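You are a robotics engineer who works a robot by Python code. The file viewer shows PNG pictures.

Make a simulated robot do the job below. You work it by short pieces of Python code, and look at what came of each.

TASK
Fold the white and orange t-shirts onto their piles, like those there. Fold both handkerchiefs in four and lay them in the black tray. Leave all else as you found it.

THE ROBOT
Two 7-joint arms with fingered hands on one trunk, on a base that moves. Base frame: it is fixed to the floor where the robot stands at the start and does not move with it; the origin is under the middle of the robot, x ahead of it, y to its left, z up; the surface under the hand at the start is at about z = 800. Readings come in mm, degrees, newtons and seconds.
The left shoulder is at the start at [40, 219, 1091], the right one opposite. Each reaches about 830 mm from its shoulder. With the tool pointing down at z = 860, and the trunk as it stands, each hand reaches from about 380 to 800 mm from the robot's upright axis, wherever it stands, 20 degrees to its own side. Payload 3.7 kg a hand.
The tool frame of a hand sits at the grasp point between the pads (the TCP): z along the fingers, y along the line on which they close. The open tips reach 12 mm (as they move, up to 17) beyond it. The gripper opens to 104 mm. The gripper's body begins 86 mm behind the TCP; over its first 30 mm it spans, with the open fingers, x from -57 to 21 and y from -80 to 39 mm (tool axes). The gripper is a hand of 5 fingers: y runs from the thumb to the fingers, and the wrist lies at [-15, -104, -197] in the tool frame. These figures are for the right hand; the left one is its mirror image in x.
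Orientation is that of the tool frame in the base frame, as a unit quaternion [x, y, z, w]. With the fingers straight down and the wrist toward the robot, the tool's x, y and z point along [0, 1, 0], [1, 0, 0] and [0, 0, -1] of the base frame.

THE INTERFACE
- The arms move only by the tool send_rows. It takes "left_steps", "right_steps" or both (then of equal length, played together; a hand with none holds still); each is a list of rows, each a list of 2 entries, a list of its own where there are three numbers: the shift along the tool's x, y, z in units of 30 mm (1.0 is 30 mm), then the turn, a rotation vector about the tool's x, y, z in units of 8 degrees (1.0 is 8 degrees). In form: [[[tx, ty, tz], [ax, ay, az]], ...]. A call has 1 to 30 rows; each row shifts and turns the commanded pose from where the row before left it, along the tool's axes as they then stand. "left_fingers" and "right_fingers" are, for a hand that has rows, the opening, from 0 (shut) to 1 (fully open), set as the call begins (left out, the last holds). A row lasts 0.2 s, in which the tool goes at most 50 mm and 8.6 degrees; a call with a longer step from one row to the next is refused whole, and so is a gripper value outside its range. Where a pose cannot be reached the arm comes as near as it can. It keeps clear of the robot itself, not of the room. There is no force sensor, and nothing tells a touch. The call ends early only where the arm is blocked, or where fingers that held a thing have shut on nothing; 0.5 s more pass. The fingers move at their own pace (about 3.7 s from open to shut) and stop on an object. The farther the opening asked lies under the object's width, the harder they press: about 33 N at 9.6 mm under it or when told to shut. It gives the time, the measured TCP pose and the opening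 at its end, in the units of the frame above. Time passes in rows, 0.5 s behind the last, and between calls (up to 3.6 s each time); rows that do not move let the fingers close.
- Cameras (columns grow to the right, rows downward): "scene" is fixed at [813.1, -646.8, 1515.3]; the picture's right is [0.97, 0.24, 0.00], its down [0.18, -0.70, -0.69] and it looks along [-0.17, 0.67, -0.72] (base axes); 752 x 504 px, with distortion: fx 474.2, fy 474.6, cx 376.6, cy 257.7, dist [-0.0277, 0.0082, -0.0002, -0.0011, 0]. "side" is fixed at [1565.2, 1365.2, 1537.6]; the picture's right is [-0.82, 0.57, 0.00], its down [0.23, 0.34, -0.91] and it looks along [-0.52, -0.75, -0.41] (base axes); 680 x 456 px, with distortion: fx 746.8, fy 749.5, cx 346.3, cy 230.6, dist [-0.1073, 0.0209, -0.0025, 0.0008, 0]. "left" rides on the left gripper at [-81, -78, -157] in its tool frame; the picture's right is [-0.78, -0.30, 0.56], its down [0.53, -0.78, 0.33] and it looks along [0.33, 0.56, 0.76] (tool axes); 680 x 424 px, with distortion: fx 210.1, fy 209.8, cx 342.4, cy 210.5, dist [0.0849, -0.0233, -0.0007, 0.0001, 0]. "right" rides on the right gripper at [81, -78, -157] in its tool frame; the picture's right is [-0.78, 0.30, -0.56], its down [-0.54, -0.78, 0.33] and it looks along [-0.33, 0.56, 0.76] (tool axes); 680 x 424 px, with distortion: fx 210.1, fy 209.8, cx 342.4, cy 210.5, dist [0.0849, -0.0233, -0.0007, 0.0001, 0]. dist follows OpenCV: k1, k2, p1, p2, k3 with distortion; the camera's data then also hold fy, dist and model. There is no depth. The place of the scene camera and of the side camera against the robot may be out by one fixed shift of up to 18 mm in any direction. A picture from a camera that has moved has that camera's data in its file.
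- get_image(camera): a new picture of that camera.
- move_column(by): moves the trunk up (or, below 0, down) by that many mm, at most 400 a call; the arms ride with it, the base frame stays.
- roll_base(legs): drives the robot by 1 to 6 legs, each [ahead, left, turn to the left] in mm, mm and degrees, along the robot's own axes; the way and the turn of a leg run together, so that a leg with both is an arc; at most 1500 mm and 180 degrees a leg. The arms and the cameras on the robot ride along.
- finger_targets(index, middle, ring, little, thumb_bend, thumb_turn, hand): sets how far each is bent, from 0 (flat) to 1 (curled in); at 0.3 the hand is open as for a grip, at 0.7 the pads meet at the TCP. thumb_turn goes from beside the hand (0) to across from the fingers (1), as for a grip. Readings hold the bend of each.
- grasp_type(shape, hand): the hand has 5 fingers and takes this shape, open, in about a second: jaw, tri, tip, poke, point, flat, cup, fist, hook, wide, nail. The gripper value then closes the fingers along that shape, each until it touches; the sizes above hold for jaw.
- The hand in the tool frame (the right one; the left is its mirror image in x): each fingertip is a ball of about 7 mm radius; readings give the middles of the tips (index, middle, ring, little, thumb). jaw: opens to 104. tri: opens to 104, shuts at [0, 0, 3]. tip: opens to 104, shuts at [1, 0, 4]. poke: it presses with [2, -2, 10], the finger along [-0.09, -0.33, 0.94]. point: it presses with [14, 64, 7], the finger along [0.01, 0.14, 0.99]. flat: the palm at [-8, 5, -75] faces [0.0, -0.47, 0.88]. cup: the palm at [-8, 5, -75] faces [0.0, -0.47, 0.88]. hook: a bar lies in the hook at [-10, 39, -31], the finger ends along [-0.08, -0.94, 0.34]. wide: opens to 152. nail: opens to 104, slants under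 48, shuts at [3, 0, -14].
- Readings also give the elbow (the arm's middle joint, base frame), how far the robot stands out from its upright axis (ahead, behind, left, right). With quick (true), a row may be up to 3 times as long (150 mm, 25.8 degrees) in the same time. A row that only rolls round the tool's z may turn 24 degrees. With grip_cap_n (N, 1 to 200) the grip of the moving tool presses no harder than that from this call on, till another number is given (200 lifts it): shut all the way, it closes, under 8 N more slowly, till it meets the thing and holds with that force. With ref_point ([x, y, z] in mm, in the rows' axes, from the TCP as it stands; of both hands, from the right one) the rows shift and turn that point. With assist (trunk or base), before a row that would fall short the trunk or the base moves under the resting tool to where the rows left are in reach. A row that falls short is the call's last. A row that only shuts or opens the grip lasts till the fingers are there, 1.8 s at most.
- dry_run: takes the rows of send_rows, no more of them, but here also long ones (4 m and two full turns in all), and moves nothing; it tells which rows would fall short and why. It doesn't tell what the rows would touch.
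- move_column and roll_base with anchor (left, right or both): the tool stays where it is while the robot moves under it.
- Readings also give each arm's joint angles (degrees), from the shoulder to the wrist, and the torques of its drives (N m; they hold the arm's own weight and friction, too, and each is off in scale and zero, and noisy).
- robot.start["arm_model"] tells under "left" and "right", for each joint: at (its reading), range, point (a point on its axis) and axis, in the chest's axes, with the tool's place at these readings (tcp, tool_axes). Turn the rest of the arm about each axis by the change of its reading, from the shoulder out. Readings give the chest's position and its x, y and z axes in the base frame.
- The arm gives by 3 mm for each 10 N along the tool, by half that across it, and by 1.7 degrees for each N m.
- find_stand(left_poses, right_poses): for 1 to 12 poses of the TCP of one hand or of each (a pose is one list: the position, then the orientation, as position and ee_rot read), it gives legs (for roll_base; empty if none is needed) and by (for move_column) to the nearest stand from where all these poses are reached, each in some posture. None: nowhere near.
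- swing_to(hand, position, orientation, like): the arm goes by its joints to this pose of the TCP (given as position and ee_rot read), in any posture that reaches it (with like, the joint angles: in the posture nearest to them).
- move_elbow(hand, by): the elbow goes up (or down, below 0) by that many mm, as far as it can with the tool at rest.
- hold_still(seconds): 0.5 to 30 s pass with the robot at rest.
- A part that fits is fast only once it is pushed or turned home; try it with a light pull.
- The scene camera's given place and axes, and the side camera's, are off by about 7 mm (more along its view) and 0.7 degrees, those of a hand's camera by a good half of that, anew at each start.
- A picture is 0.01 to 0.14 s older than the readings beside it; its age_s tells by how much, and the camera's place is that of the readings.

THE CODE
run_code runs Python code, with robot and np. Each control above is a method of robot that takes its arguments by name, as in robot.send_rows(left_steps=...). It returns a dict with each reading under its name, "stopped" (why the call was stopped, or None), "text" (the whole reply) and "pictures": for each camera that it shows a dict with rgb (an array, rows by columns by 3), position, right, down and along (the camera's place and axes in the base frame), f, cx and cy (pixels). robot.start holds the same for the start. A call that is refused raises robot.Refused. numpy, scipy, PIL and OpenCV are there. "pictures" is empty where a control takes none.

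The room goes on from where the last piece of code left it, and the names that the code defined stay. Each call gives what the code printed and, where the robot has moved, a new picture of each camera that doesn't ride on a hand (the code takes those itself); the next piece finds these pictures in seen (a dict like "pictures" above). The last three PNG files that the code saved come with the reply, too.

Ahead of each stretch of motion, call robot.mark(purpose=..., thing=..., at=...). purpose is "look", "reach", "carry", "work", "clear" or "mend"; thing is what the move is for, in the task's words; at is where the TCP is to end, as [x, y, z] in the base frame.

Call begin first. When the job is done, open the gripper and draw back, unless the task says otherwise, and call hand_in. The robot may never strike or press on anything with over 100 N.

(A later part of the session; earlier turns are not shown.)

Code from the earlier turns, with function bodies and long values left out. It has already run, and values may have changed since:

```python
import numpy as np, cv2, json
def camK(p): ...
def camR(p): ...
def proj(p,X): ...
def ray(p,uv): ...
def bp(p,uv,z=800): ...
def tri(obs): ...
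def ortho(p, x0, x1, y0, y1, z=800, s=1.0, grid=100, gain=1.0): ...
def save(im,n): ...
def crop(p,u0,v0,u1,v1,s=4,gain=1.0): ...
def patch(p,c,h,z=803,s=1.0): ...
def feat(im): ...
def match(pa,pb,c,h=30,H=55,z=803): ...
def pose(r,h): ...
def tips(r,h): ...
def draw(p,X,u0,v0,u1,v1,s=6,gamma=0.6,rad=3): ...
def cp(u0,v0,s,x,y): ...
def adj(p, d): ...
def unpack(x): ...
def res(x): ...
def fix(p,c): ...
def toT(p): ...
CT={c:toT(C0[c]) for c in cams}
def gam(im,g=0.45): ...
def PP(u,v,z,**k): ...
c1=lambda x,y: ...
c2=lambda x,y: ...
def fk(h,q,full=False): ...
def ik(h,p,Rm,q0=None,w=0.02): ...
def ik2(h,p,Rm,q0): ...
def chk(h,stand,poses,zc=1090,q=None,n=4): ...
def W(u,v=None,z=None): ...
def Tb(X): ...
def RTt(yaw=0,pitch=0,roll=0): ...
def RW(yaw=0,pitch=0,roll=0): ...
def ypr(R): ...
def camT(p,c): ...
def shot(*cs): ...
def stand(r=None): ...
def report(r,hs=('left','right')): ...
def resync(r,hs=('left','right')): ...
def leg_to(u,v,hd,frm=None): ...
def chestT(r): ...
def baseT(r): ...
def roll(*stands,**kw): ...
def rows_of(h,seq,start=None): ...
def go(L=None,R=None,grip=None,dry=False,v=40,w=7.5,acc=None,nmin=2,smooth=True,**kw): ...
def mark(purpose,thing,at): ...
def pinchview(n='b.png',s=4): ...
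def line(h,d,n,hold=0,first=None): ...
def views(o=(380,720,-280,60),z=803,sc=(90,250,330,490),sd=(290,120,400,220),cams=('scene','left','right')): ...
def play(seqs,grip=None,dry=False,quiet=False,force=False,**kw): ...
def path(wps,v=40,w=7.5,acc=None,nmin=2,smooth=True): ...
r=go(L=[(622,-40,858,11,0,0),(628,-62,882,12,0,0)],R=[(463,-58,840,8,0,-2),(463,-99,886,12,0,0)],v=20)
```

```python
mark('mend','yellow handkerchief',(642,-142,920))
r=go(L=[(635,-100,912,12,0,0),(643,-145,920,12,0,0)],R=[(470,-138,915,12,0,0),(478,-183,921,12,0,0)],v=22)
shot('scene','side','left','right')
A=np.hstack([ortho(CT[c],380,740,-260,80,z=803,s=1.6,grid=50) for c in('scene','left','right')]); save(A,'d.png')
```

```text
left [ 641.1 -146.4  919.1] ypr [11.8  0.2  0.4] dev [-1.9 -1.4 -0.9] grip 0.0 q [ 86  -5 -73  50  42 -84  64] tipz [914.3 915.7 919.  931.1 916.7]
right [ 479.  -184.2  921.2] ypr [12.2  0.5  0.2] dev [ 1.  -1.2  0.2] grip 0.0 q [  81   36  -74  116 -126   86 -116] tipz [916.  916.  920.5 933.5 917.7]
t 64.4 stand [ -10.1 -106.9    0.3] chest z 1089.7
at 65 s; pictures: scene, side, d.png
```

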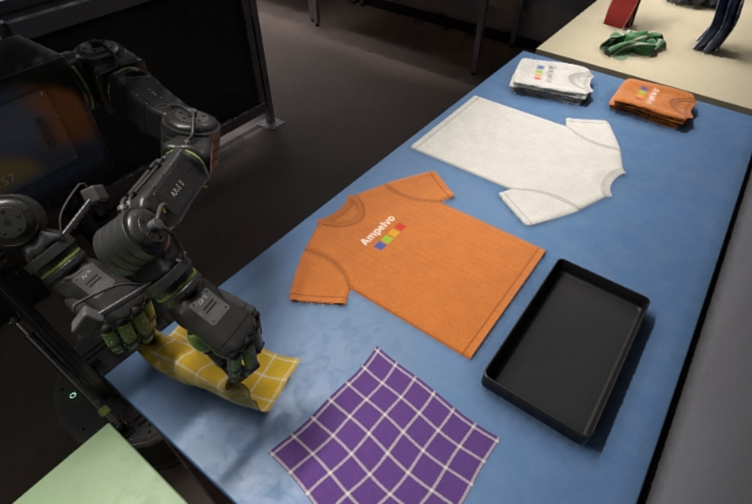

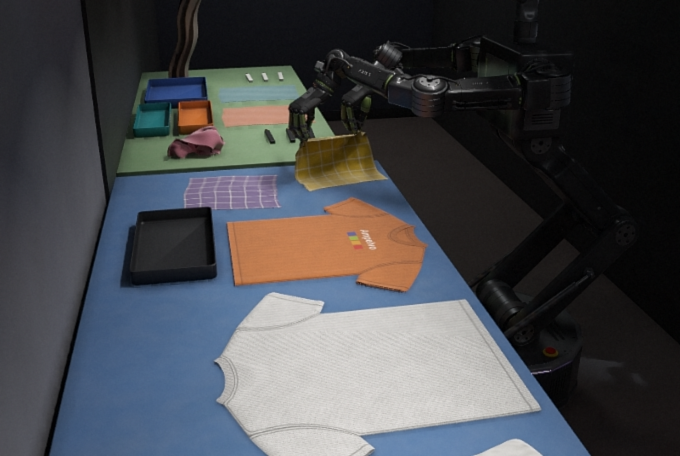

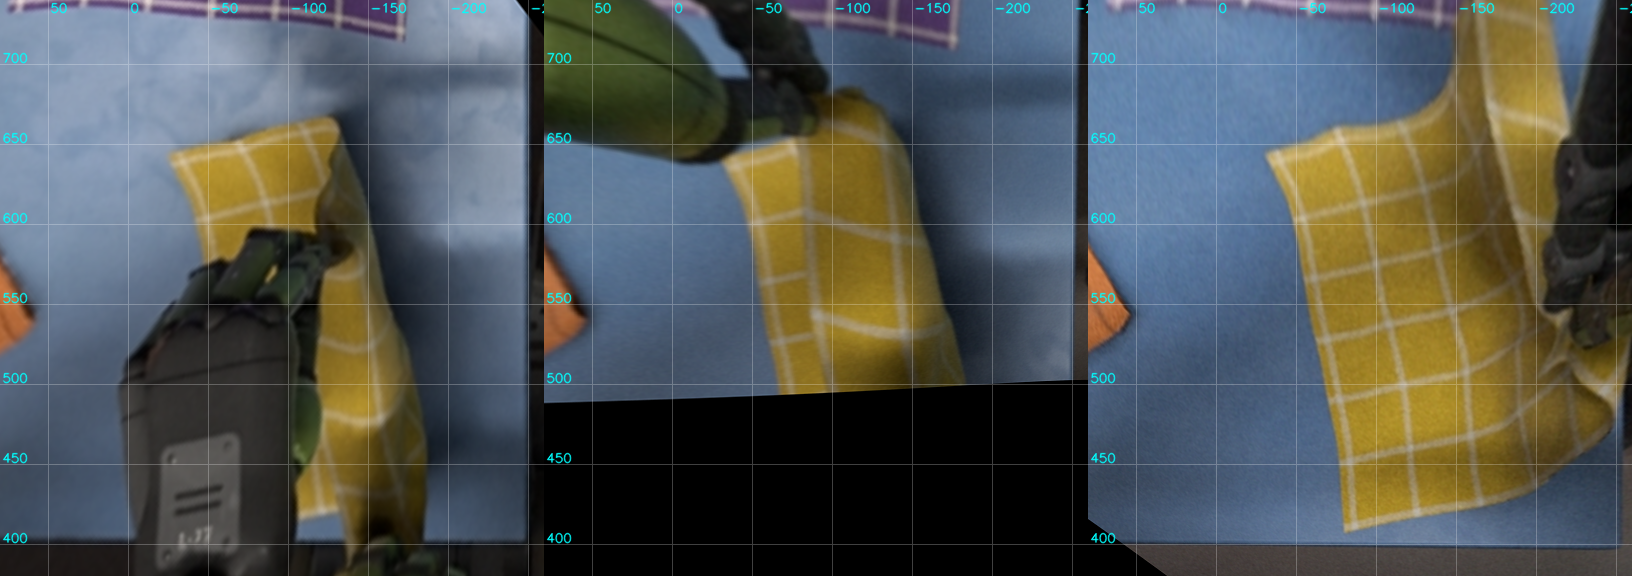

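```python
mark('mend','yellow handkerchief',(615,-46,815))
r=go(L=[(641,-146,890,12,0,0),(630,-110,862,12,0,0),(620,-68,835,12,0,0),(615,-46,816,12,0,0)],R=[(477,-186,893,12,0,0),(466,-151,866,12,0,0),(456,-110,839,12,0,0),(450,-88,820,12,0,0)],v=20)
views(o=(380,740,-260,80))
```

```text
left [613.3 -46.5 816. ] ypr [12.2  0.2  0.3] dev [-1.7 -0.5  0. ] grip 0.0 q [ 76  16 -83  74  41 -78  74] tipz [811.2 812.5 815.8 827.9 813.6]
right [451.2 -88.  821.3] ypr [12.2  0.5  0. ] dev [1.2 0.  1.3] grip 0.0 q [  72   21  -84  111 -143   86 -104] tipz [816.1 816.1 820.7 833.7 817.8]
t 67.1 stand [ -10.1 -106.9    0.3] chest z 1090.0
at 67 s; pictures: scene, side, b.png, a.png, c.png
```

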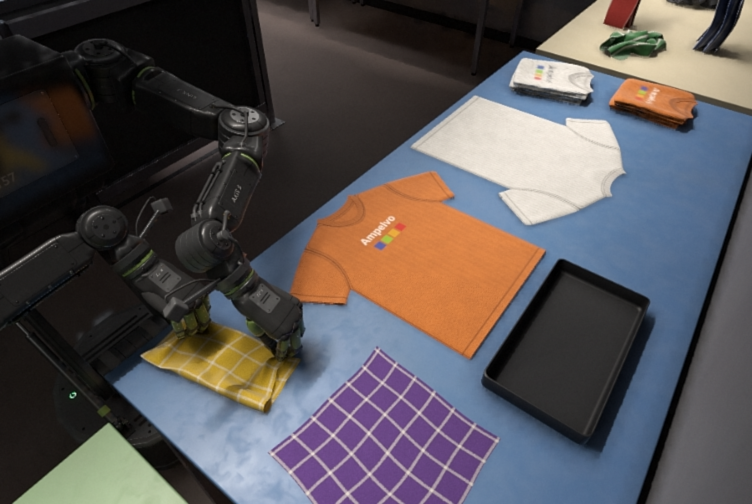

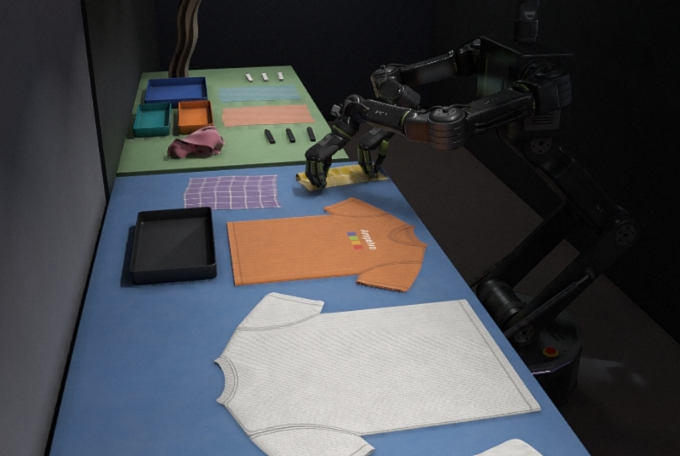

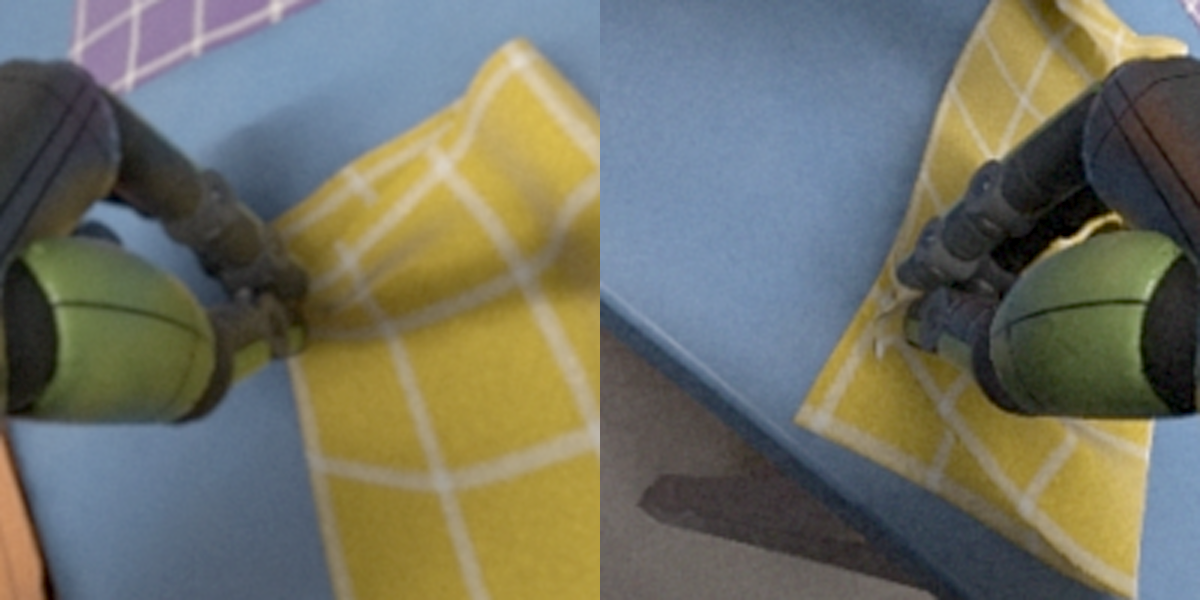

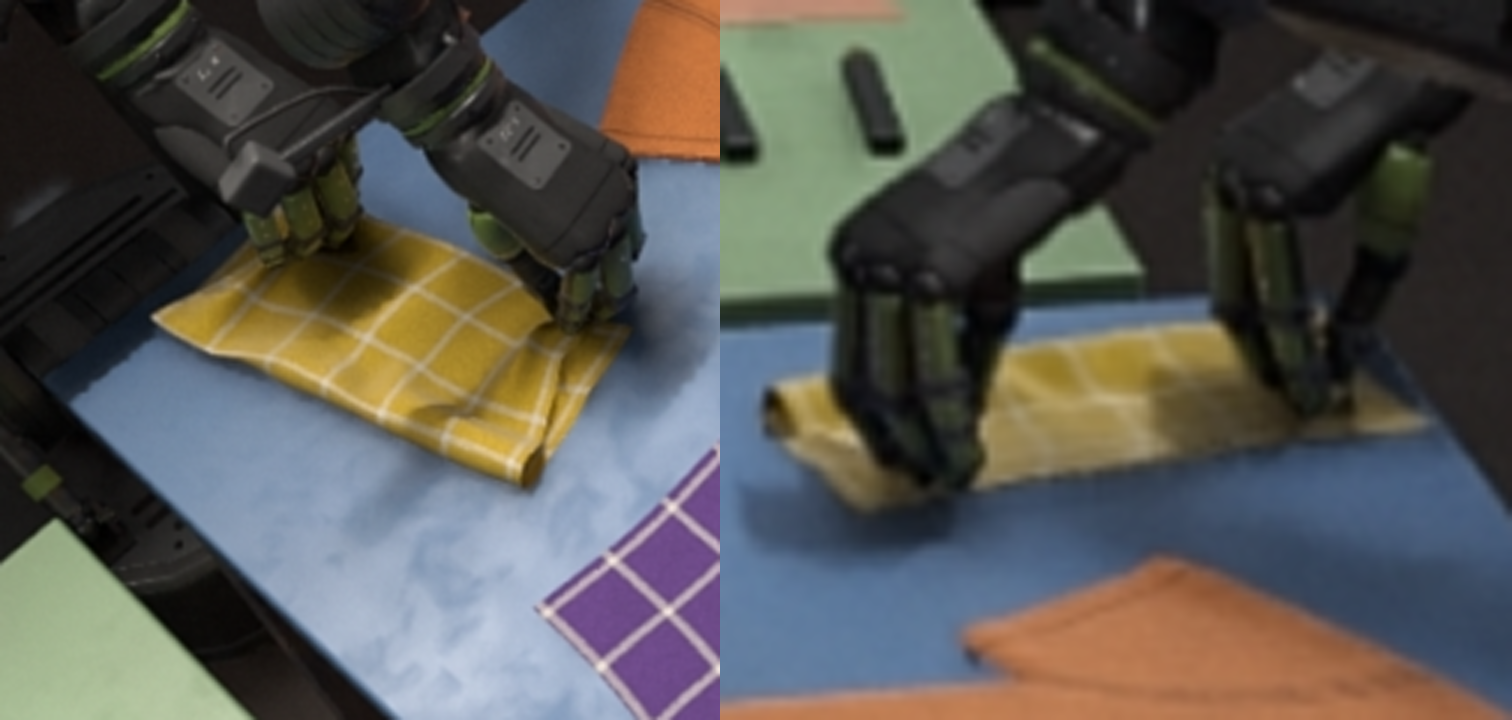

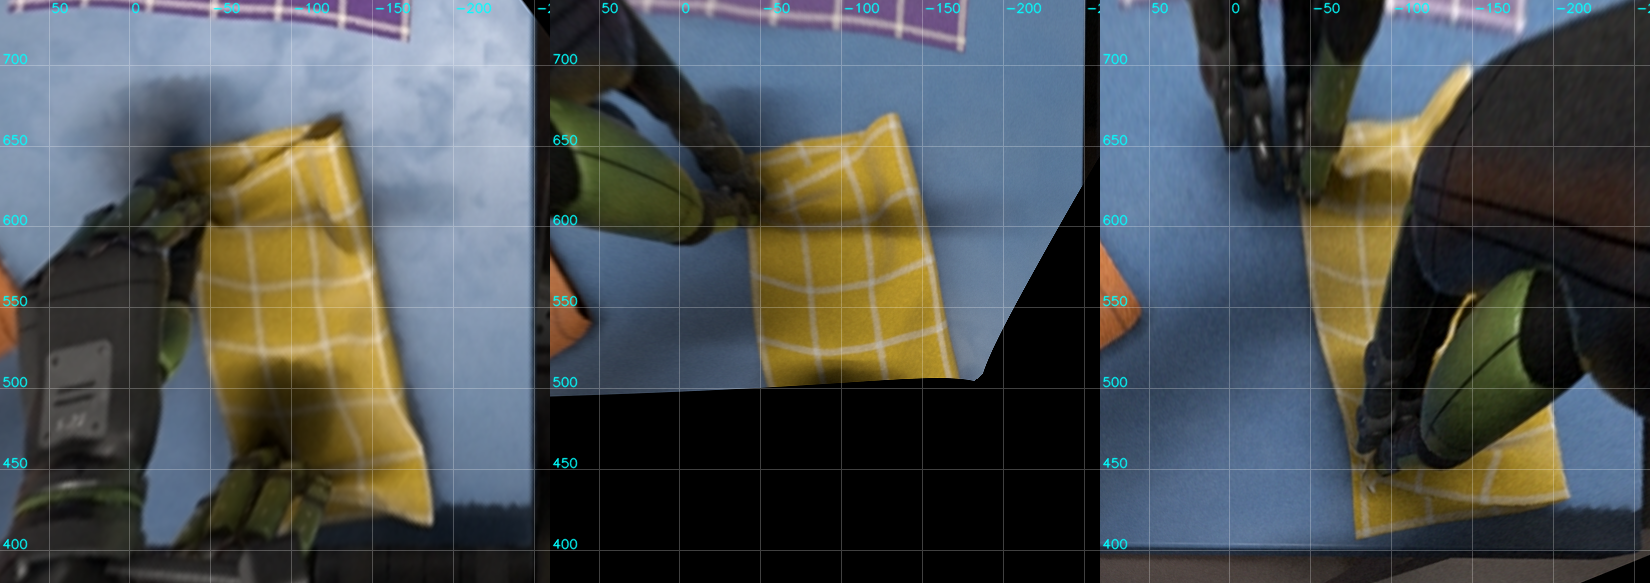

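```python
mark('clear','yellow handkerchief',(628,-43,840))
r=go(L=[(627,-44,816,12,0,0)],R=[(438,-91,820,12,0,0)],v=3,acc=0,nmin=5,grip=32)
r=go(L=[(630,-43,835,12,0,0),(600,-45,860,5,2,-6)],R=[(435,-92,839,12,0,0),(470,-135,860,20,2,8)],v=25,grip=42)
views(o=(380,740,-260,80))
```

```text
left [626.3 -42.9 816. ] ypr [12.2  0.3  0.4] dev [-0.7  1.1  0. ] grip 33.9 q [ 77  15 -82  71  41 -76  72] tipz [812.7 812.4 816.2 828.8 812.9]
right [438.  -90.7 819.7] ypr [12.2  0.2  0.1] dev [-0.   0.3 -0.3] grip 34.2 q [  72   21  -85  114 -143   87 -102] tipz [816.3 815.2 819.8 832.7 815.7]
t 68.6 stand [ -10.1 -106.9    0.3] chest z 1090.0
left [598.2 -44.  859.9] ypr [ 5.   2.  -5.8] dev [-1.8  1.  -0.1] grip 41.8 q [ 78  24 -79  86  44 -74  70] tipz [858.1 855.5 857.8 868.7 856.3]
right [ 469.4 -134.6  859.7] ypr [19.9  2.3  8.4] dev [-0.6  0.4 -0.3] grip 43.2 q [  73   36  -78  115 -132   70 -117] tipz [858.4 855.7 856.8 867.3 855.4]
t 71.0 stand [ -10.1 -106.9    0.3] chest z 1090.3
at 71 s; pictures: scene, side, b.png, a.png, c.png
```

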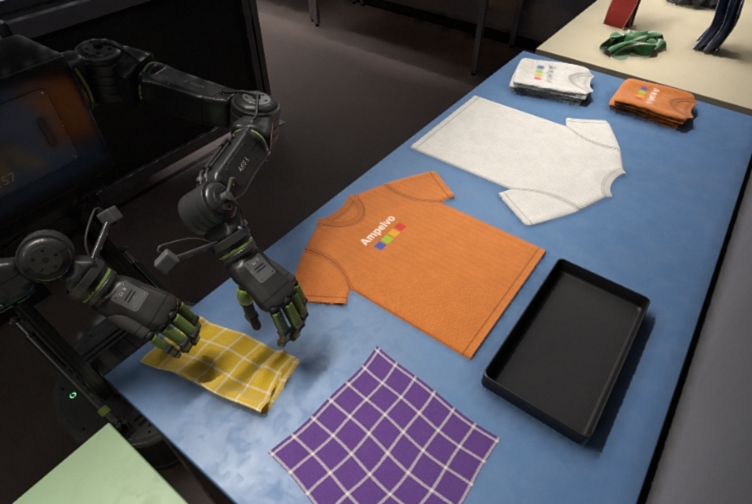

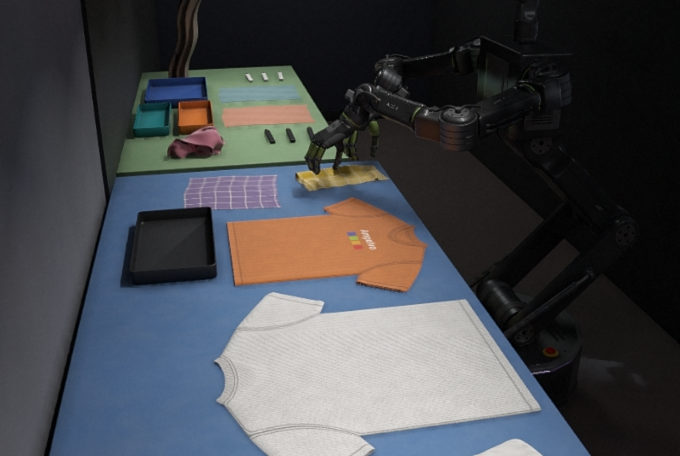

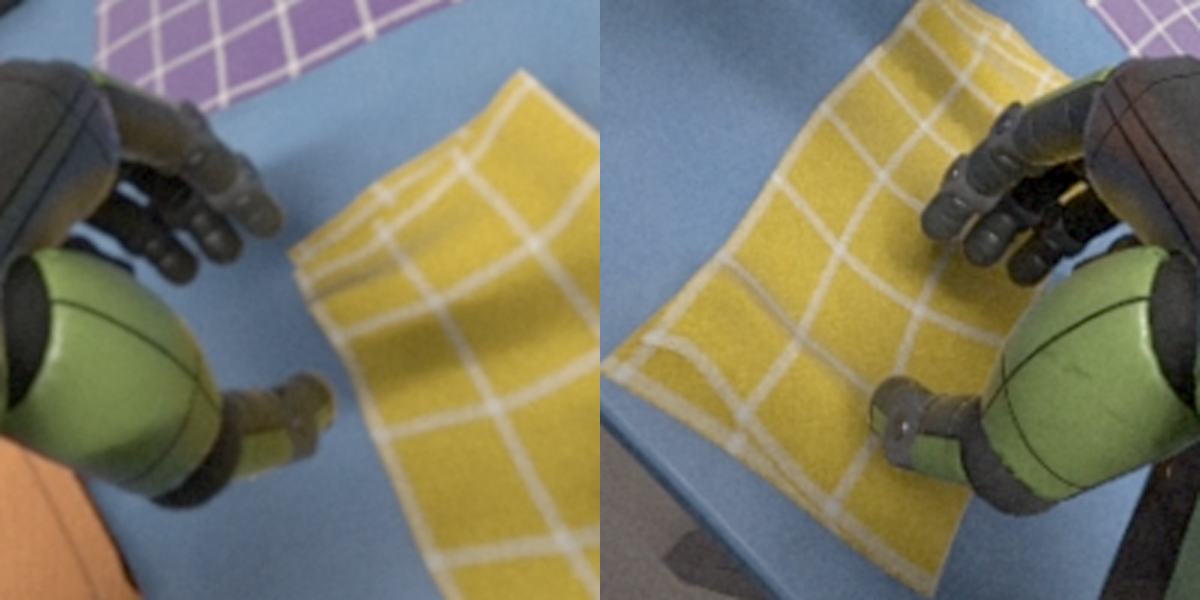

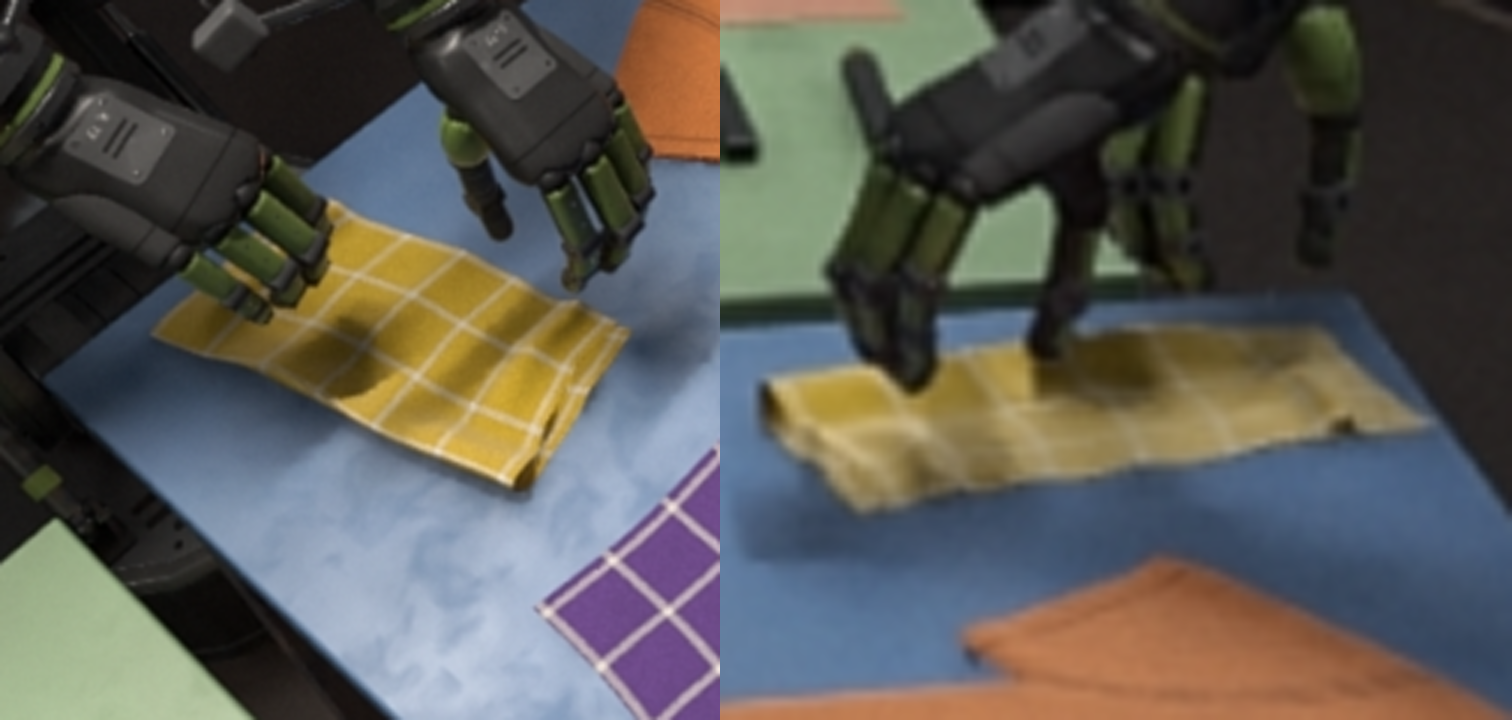

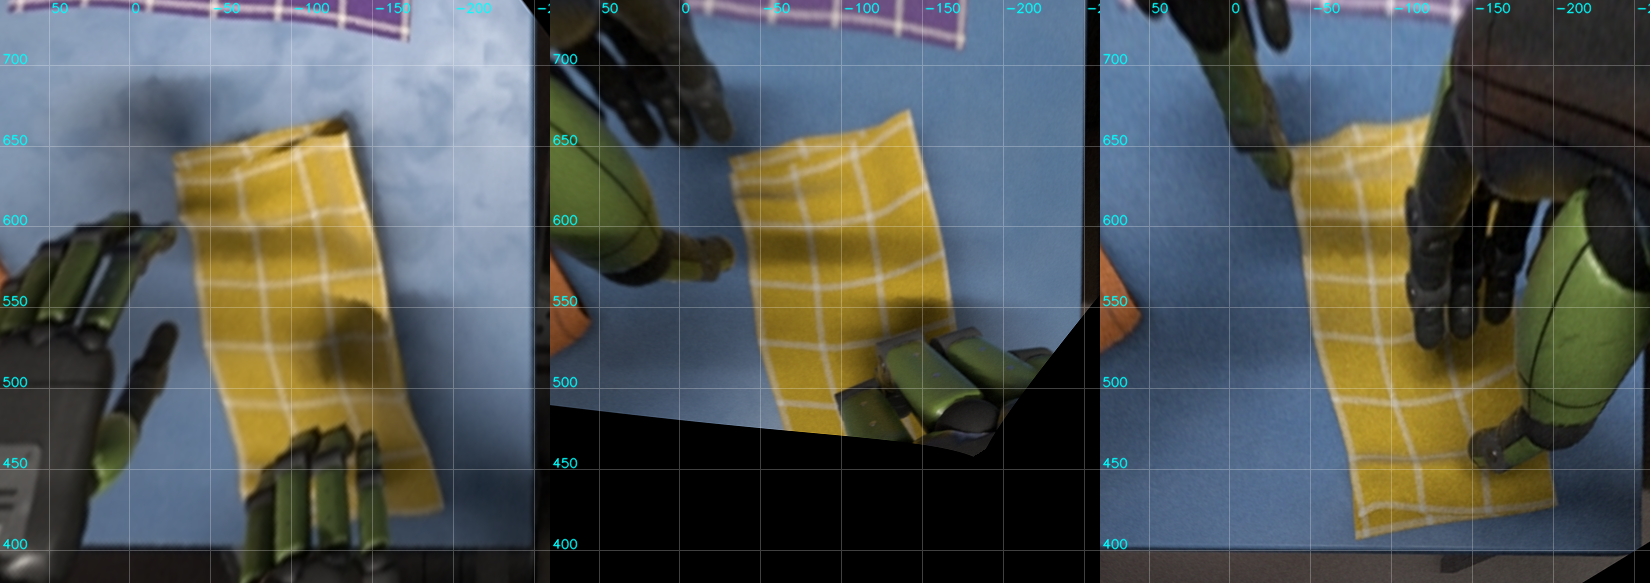

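```python
mark('reach','yellow handkerchief',(531,-75,809))
r=go(L=[(560,-58,855,0,3,-12),(531,-75,832,-4,4.5,-15),(531,-75,809,-4,4.5,-15)],R=[(515,-155,857,24,4,13),(542.5,-149,836,25.5,5.5,15),(542.5,-149,813,25.5,5.5,15)],v=16)
r=play({'left':line('left',(0,0,0),8),'right':line('right',(0,0,0),8)},grip=0)
print(r['left_fingertips'],r['right_fingertips'])
views(o=(380,740,-260,80))
```

```text
left [529.4 -74.3 813.7] ypr [ -4.    4.9 -14.8] dev [-1.6  0.7  4.7] grip 42.3 q [ 67  32 -79 103  36 -64  76] tipz [814.4 809.1 808.9 817.2 808.6]
right [ 542.2 -148.1  817.3] ypr [25.6  5.7 15.1] dev [-0.3  0.9  4.3] grip 43.2 q [  68   36  -77   95 -121   48 -139] tipz [818.4 813.8 813.1 821.5 813. ]
t 73.5 stand [ -10.2 -106.9    0.3] chest z 1090.5
left [530.  -75.8 812.7] ypr [ -4.1   5.2 -15.1] dev [-1.  -0.8  3.7] grip 0.0 q [ 67  31 -79 102  36 -64  76] tipz [810.3 807.8 806.9 813.1 808.9]
right [ 541.9 -145.3  817.1] ypr [25.6  6.1 15.1] dev [-0.6  3.7  4.1] grip 0.0 q [  67   36  -77   95 -122   48 -139] tipz [815.2 811.2 812.1 817.9 813.6]
t 77.3 stand [ -10.1 -106.9    0.3] chest z 1090.3
[[-7.1, 3.2, 4.7], [7.5, 2.9, 3.3], [26.7, -3.4, -1.5], [43.8, 1.1, -12.1], [-0.4, -8.7, 3.2]] [[7.4, 4.4, 4.5], [-11.2, 2.8, 3.4], [-25.9, -1.9, -2.0], [-42.0, 1.1, -12.1], [0.0, -4.3, 3.2]]
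at 77 s; pictures: scene, side, b.png, a.png, c.png
```

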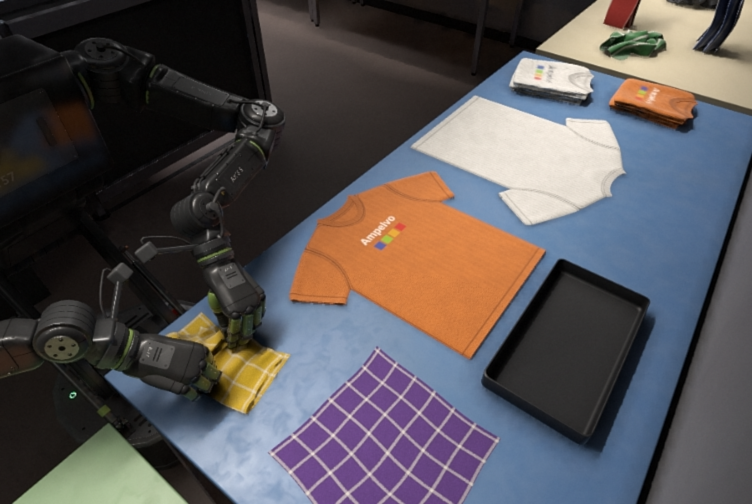

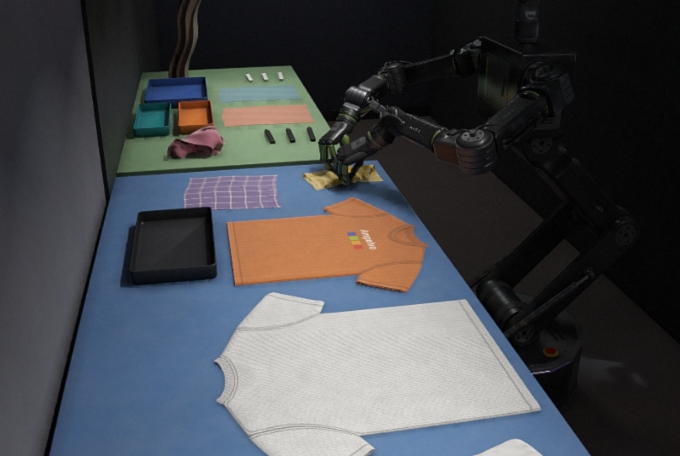

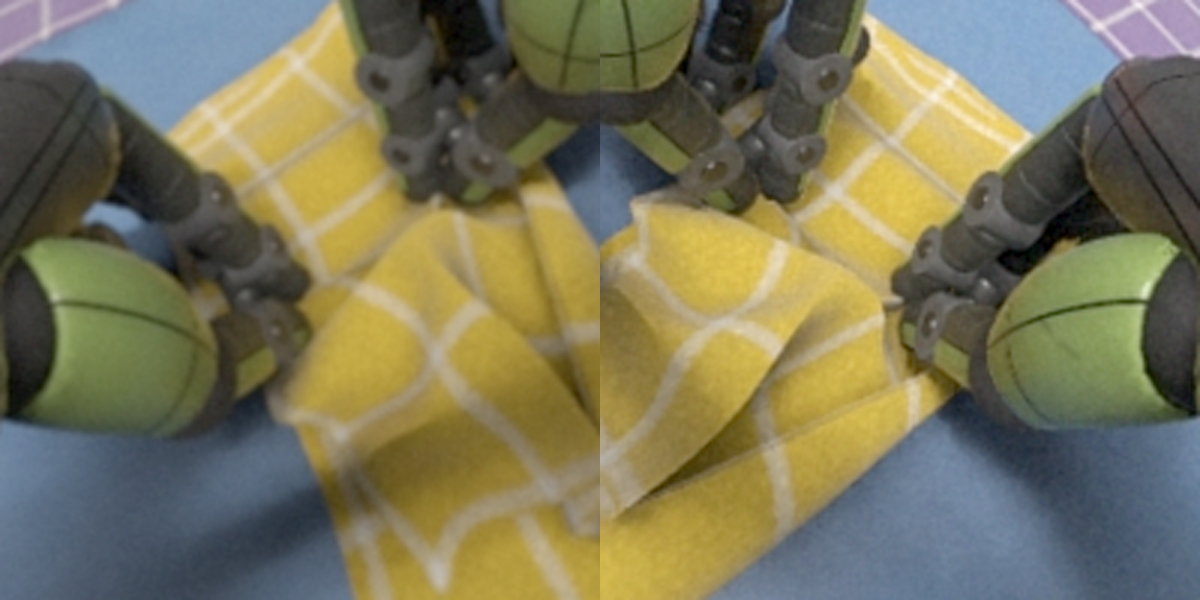

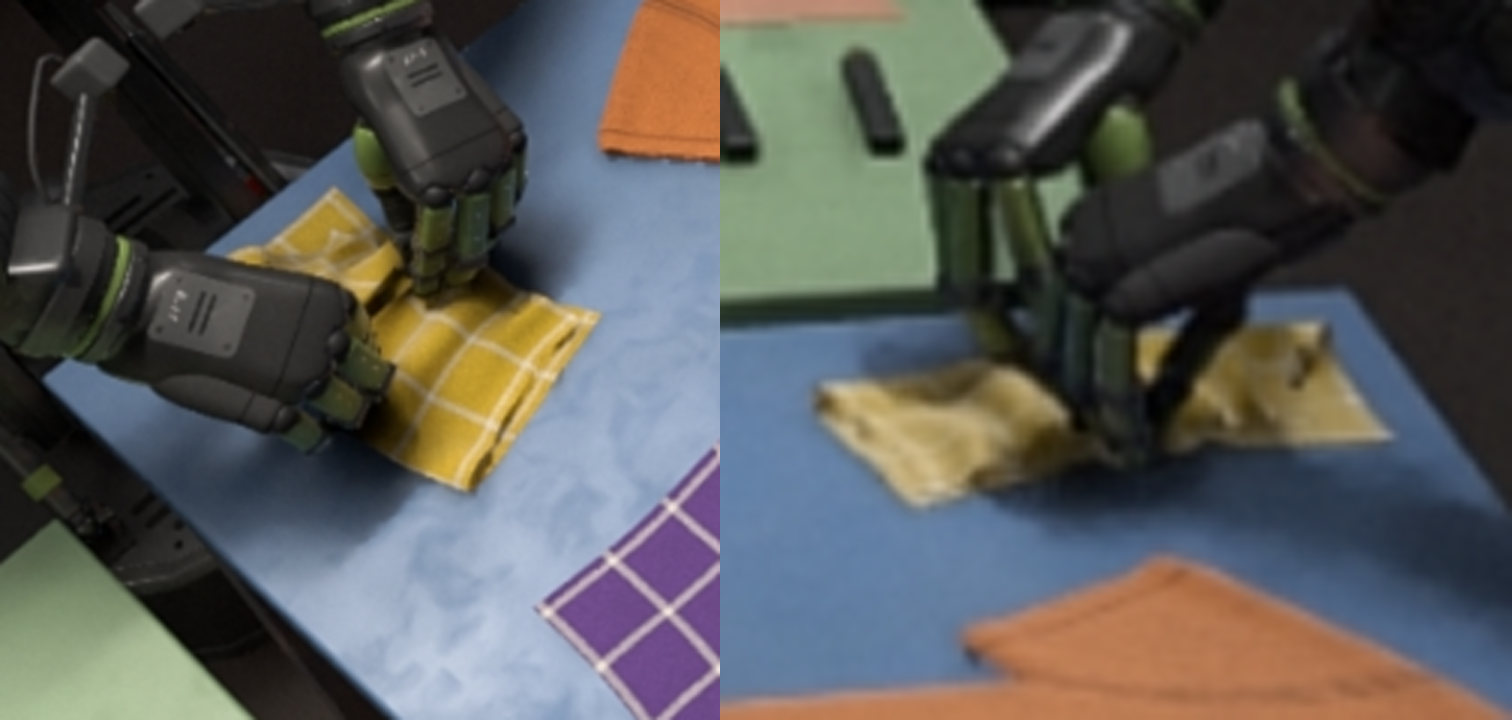

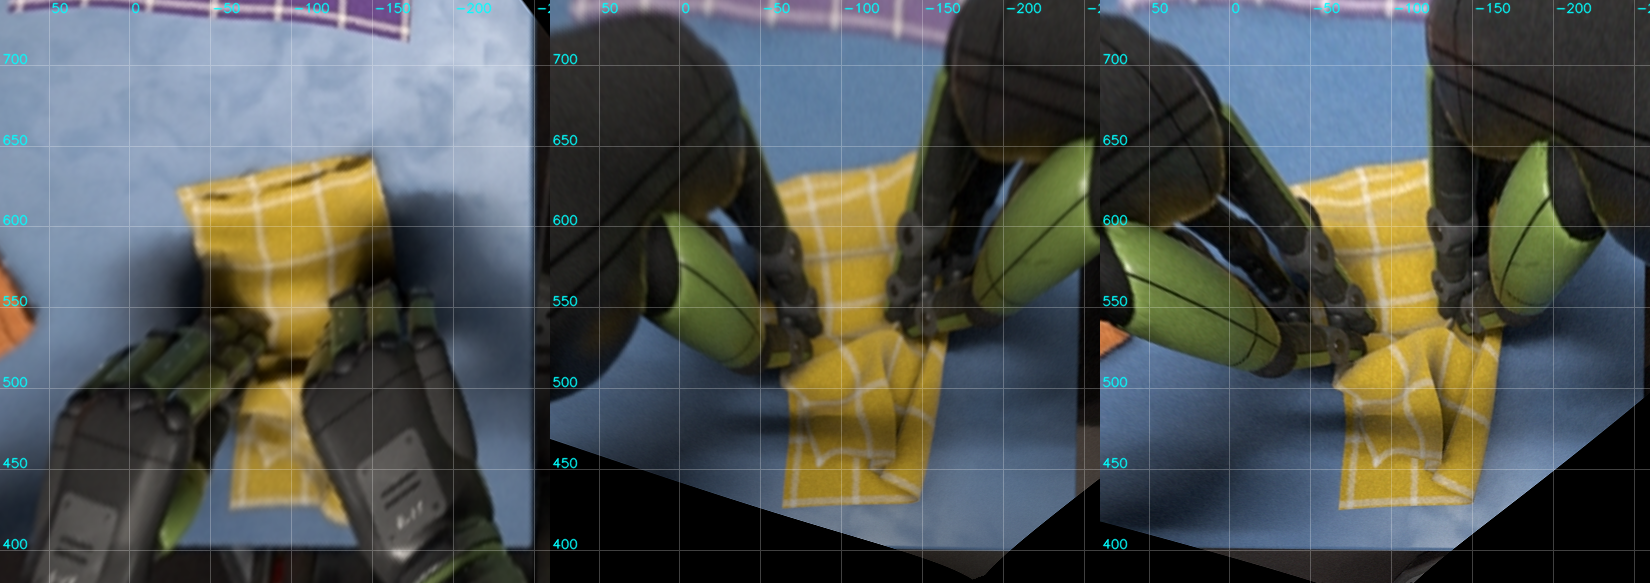

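```python
mark('carry','yellow handkerchief',(540,-70,965))
r=go(L=[(531,-74,870,-4,4,-15),(540,-68,965,-13,4,-15)],R=[(542.5,-150,874,25.5,4,15),(542,-147,969,16,4,15)],v=22)
shot('scene','side','left','right')
save(gam(np.hstack([crop(CT['left'],280,110,520,370,s=3.4),crop(CT['right'],160,110,400,370,s=3.4)]),0.7),'b.png')
save(gam(np.hstack([crop(CT['scene'],110,250,290,420,s=4.5),crop(CT['side'],290,100,400,185,s=9)]),0.7),'a.png')
```

```text
left [537.6 -70.2 963.5] ypr [-13.1   4.2 -15.1] dev [-2.4 -2.2 -1.5] grip 0.0 q [ 84  33 -71 101  62 -70  59] tipz [960.2 958.6 957.8 963.9 960.6]
right [ 541.1 -143.9  967.9] ypr [16.4  4.2 15.4] dev [-0.9  3.1 -1.1] grip 0.0 q [  84   34  -71  100 -114   68 -126] tipz [965.  961.6 962.8 968.5 965. ]
t 79.8 stand [ -10.2 -106.9    0.3] chest z 1087.3
at 80 s; pictures: scene, side, b.png, a.png
```

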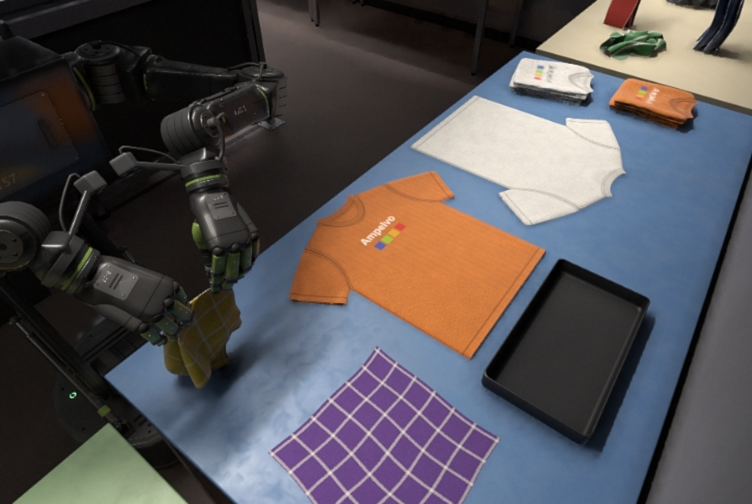

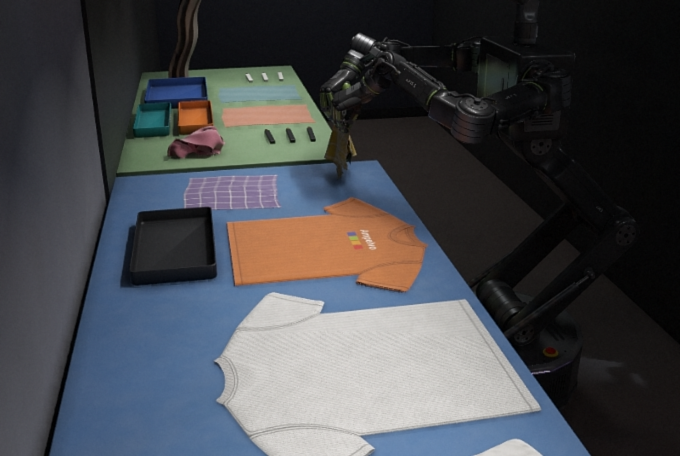

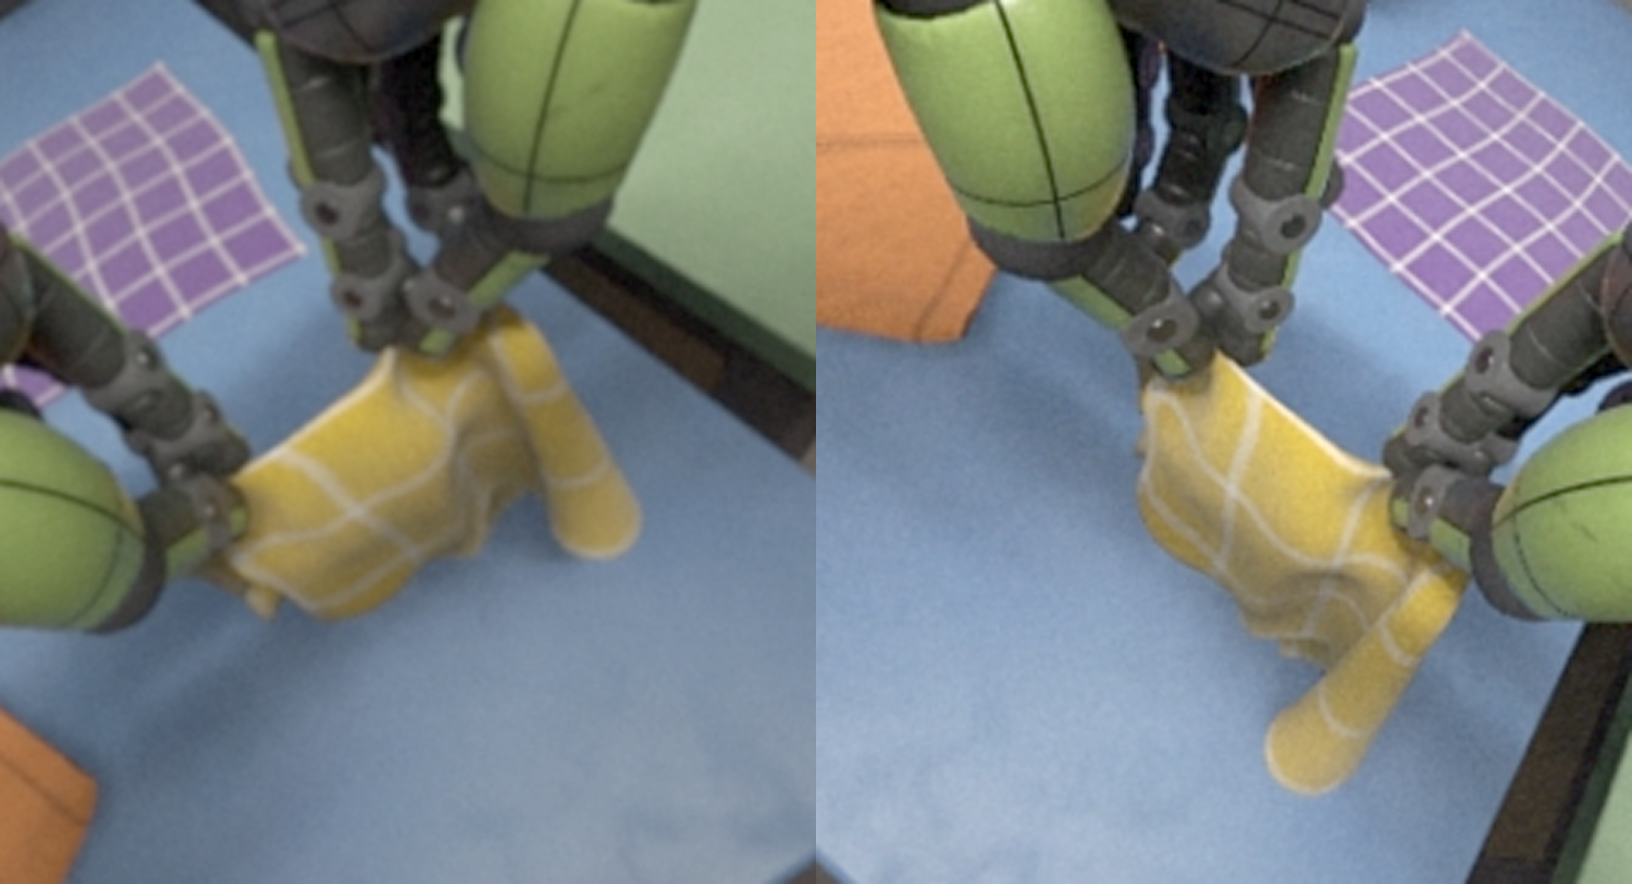

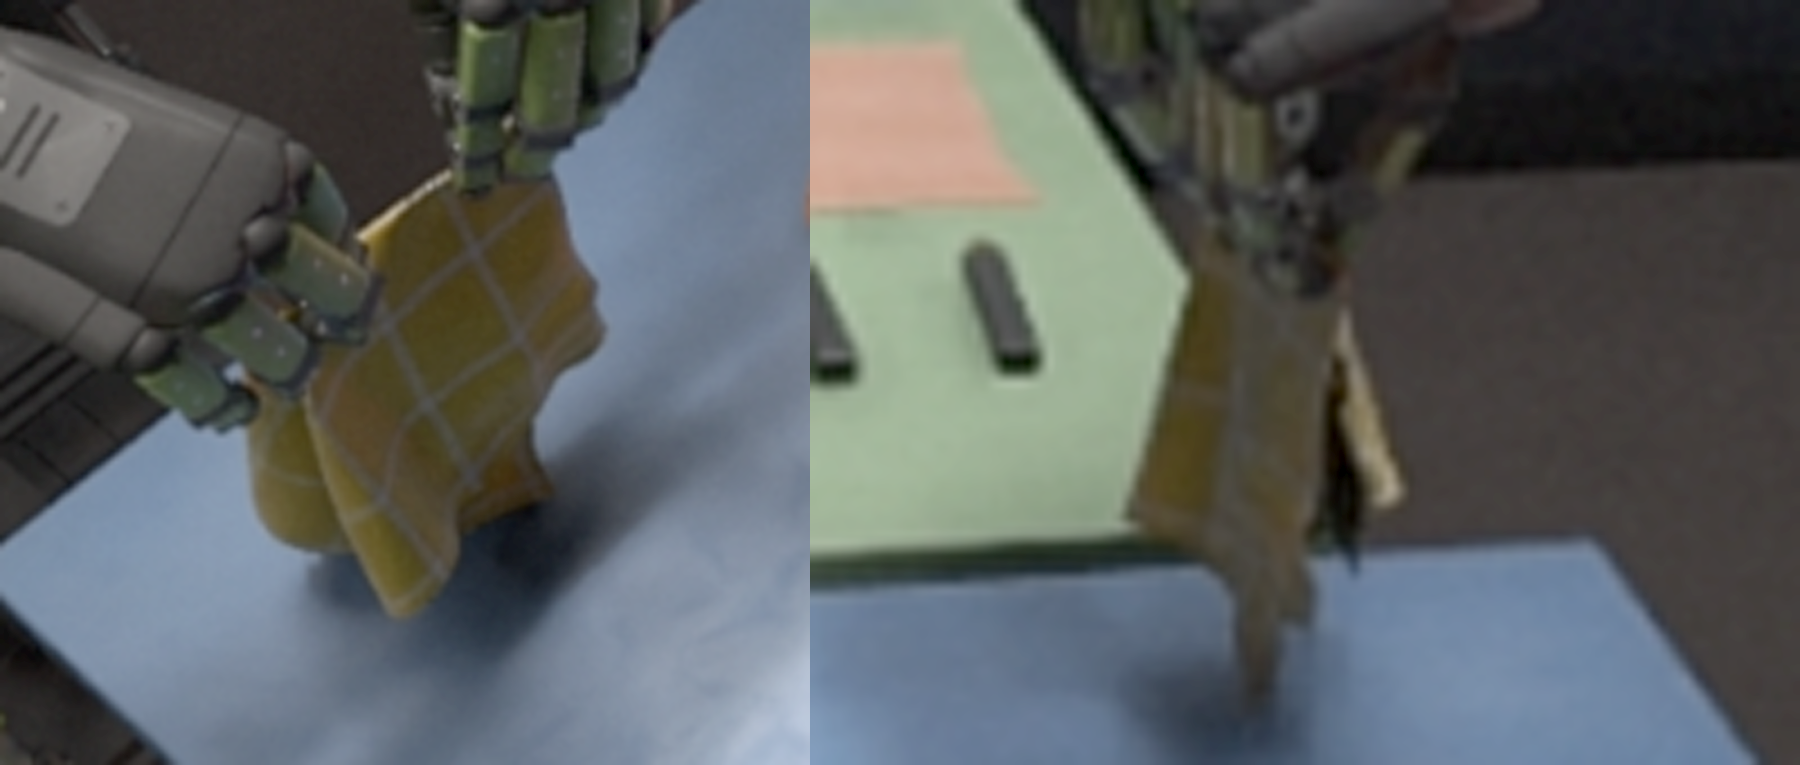

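```python
print('low corner',tri([(CT['side'],cp(290,100,9,1255-810,705)),(CT['scene'],cp(110,250,4.5,548,497))]))
print('far tube',tri([(CT['side'],cp(290,100,9,1130-810,515)),(CT['scene'],cp(110,250,4.5,400,612))]))
print('near tube',tri([(CT['left'],cp(280,110,3.4,597,553)),(CT['right'],cp(160,110,3.4,1310-816,790))]))
print('left out corner',tri([(CT['side'],cp(290,100,9,1245-810,590)),(CT['scene'],cp(110,250,4.5,603,335))]))
save(gam(crop(CT['scene'],150,275,255,400,s=9),0.5),'a.png')
save(gam(crop(CT['side'],315,115,370,185,s=16),0.45),'b.png')
```

```text
low corner (array([546.54, -97.08, 801.86]), [2.6834869239529175, 2.6834869239529793])
far tube (array([ 570.54, -170.93,  843.32]), [0.09854982787083721, 0.09854982787077579])
near tube (array([ 523.22, -212.17,  636.24]), [3.572764172658454, 3.572764172658399])
left out corner (array([553.21, -54.5 , 858.54]), [3.0202525239151408, 3.0202525239151323])
at 80 s; pictures: a.png, b.png
```

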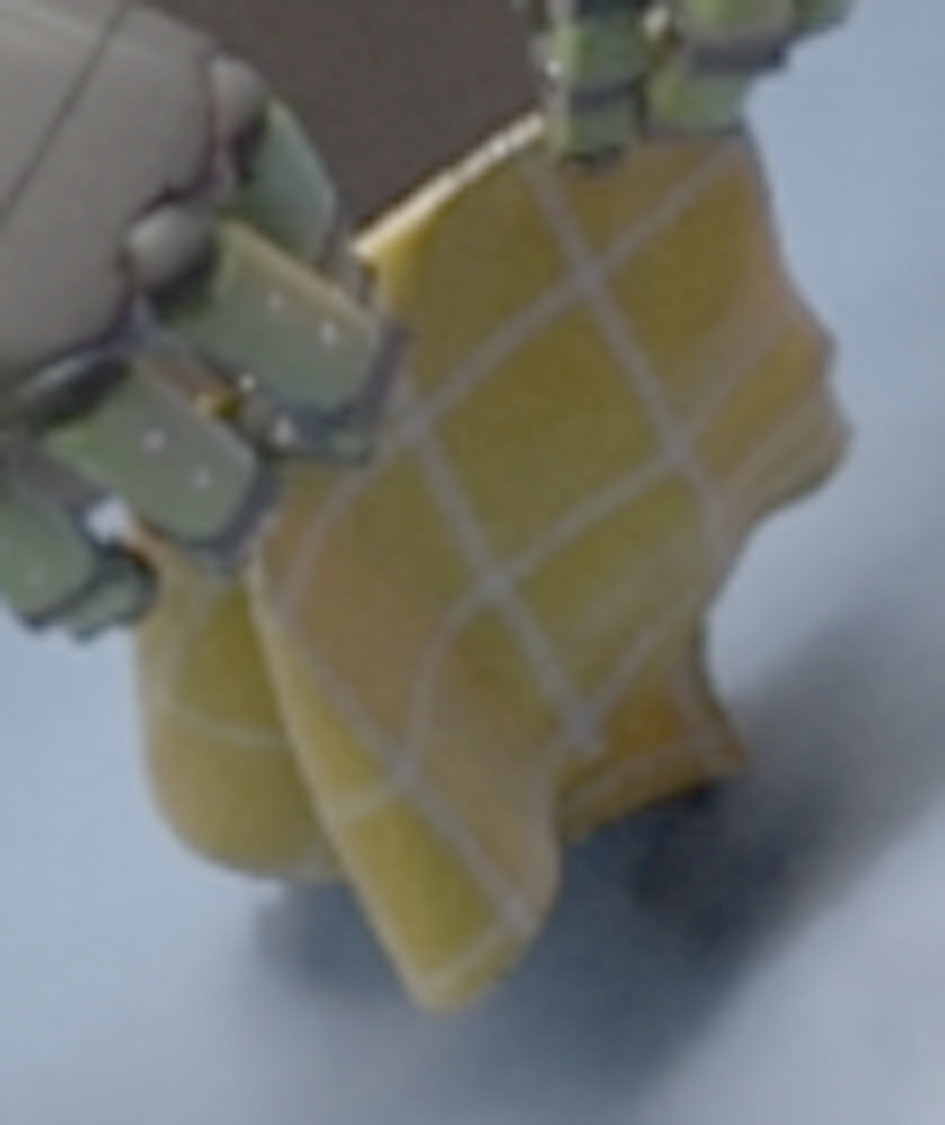

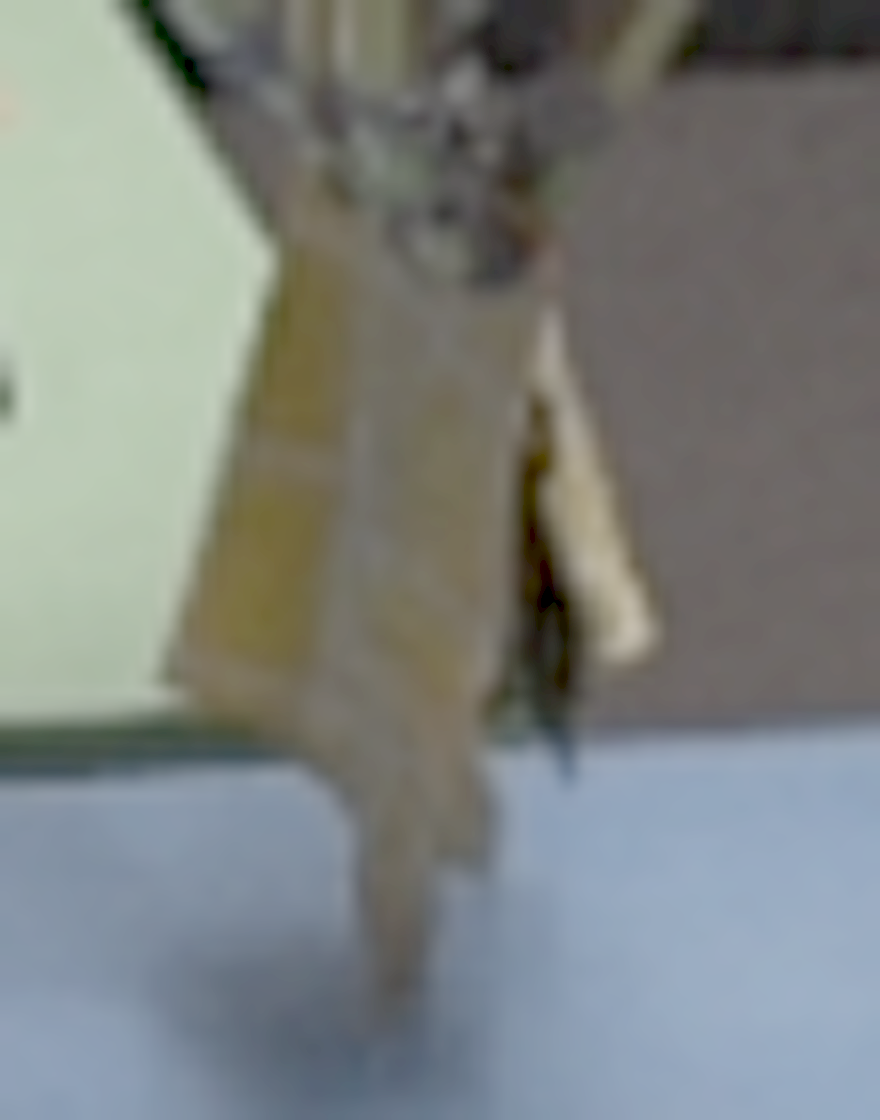

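```python
mark('mend','yellow handkerchief',(650,-68,817))
pr=[(505,955),(505,928),(545,905),(595,868),(630,835),(652,818)]
r=go(L=[(u,-68,z,-13,4,-15) for u,z in pr],R=[(u+2,-147,z+4,16,4,15) for u,z in pr],v=25)
views(o=(400,740,-260,80))
```

```text
left [649.7 -69.8 817.6] ypr [-13.2   4.2 -14.9] dev [-2.3 -1.8 -0.4] grip 0.0 q [ 72  20 -75  66  60 -48  39] tipz [814.3 812.7 811.9 818.1 814.7]
right [ 652.5 -143.1  821.7] ypr [16.5  4.  15.5] dev [-1.5  3.9 -0.3] grip 0.0 q [  73   21  -76   65 -114   47 -147] tipz [818.8 815.4 816.6 822.2 818.8]
t 83.4 stand [ -10.1 -106.9    0.3] chest z 1089.6
at 83 s; pictures: scene, side, b.png, a.png, c.png
```

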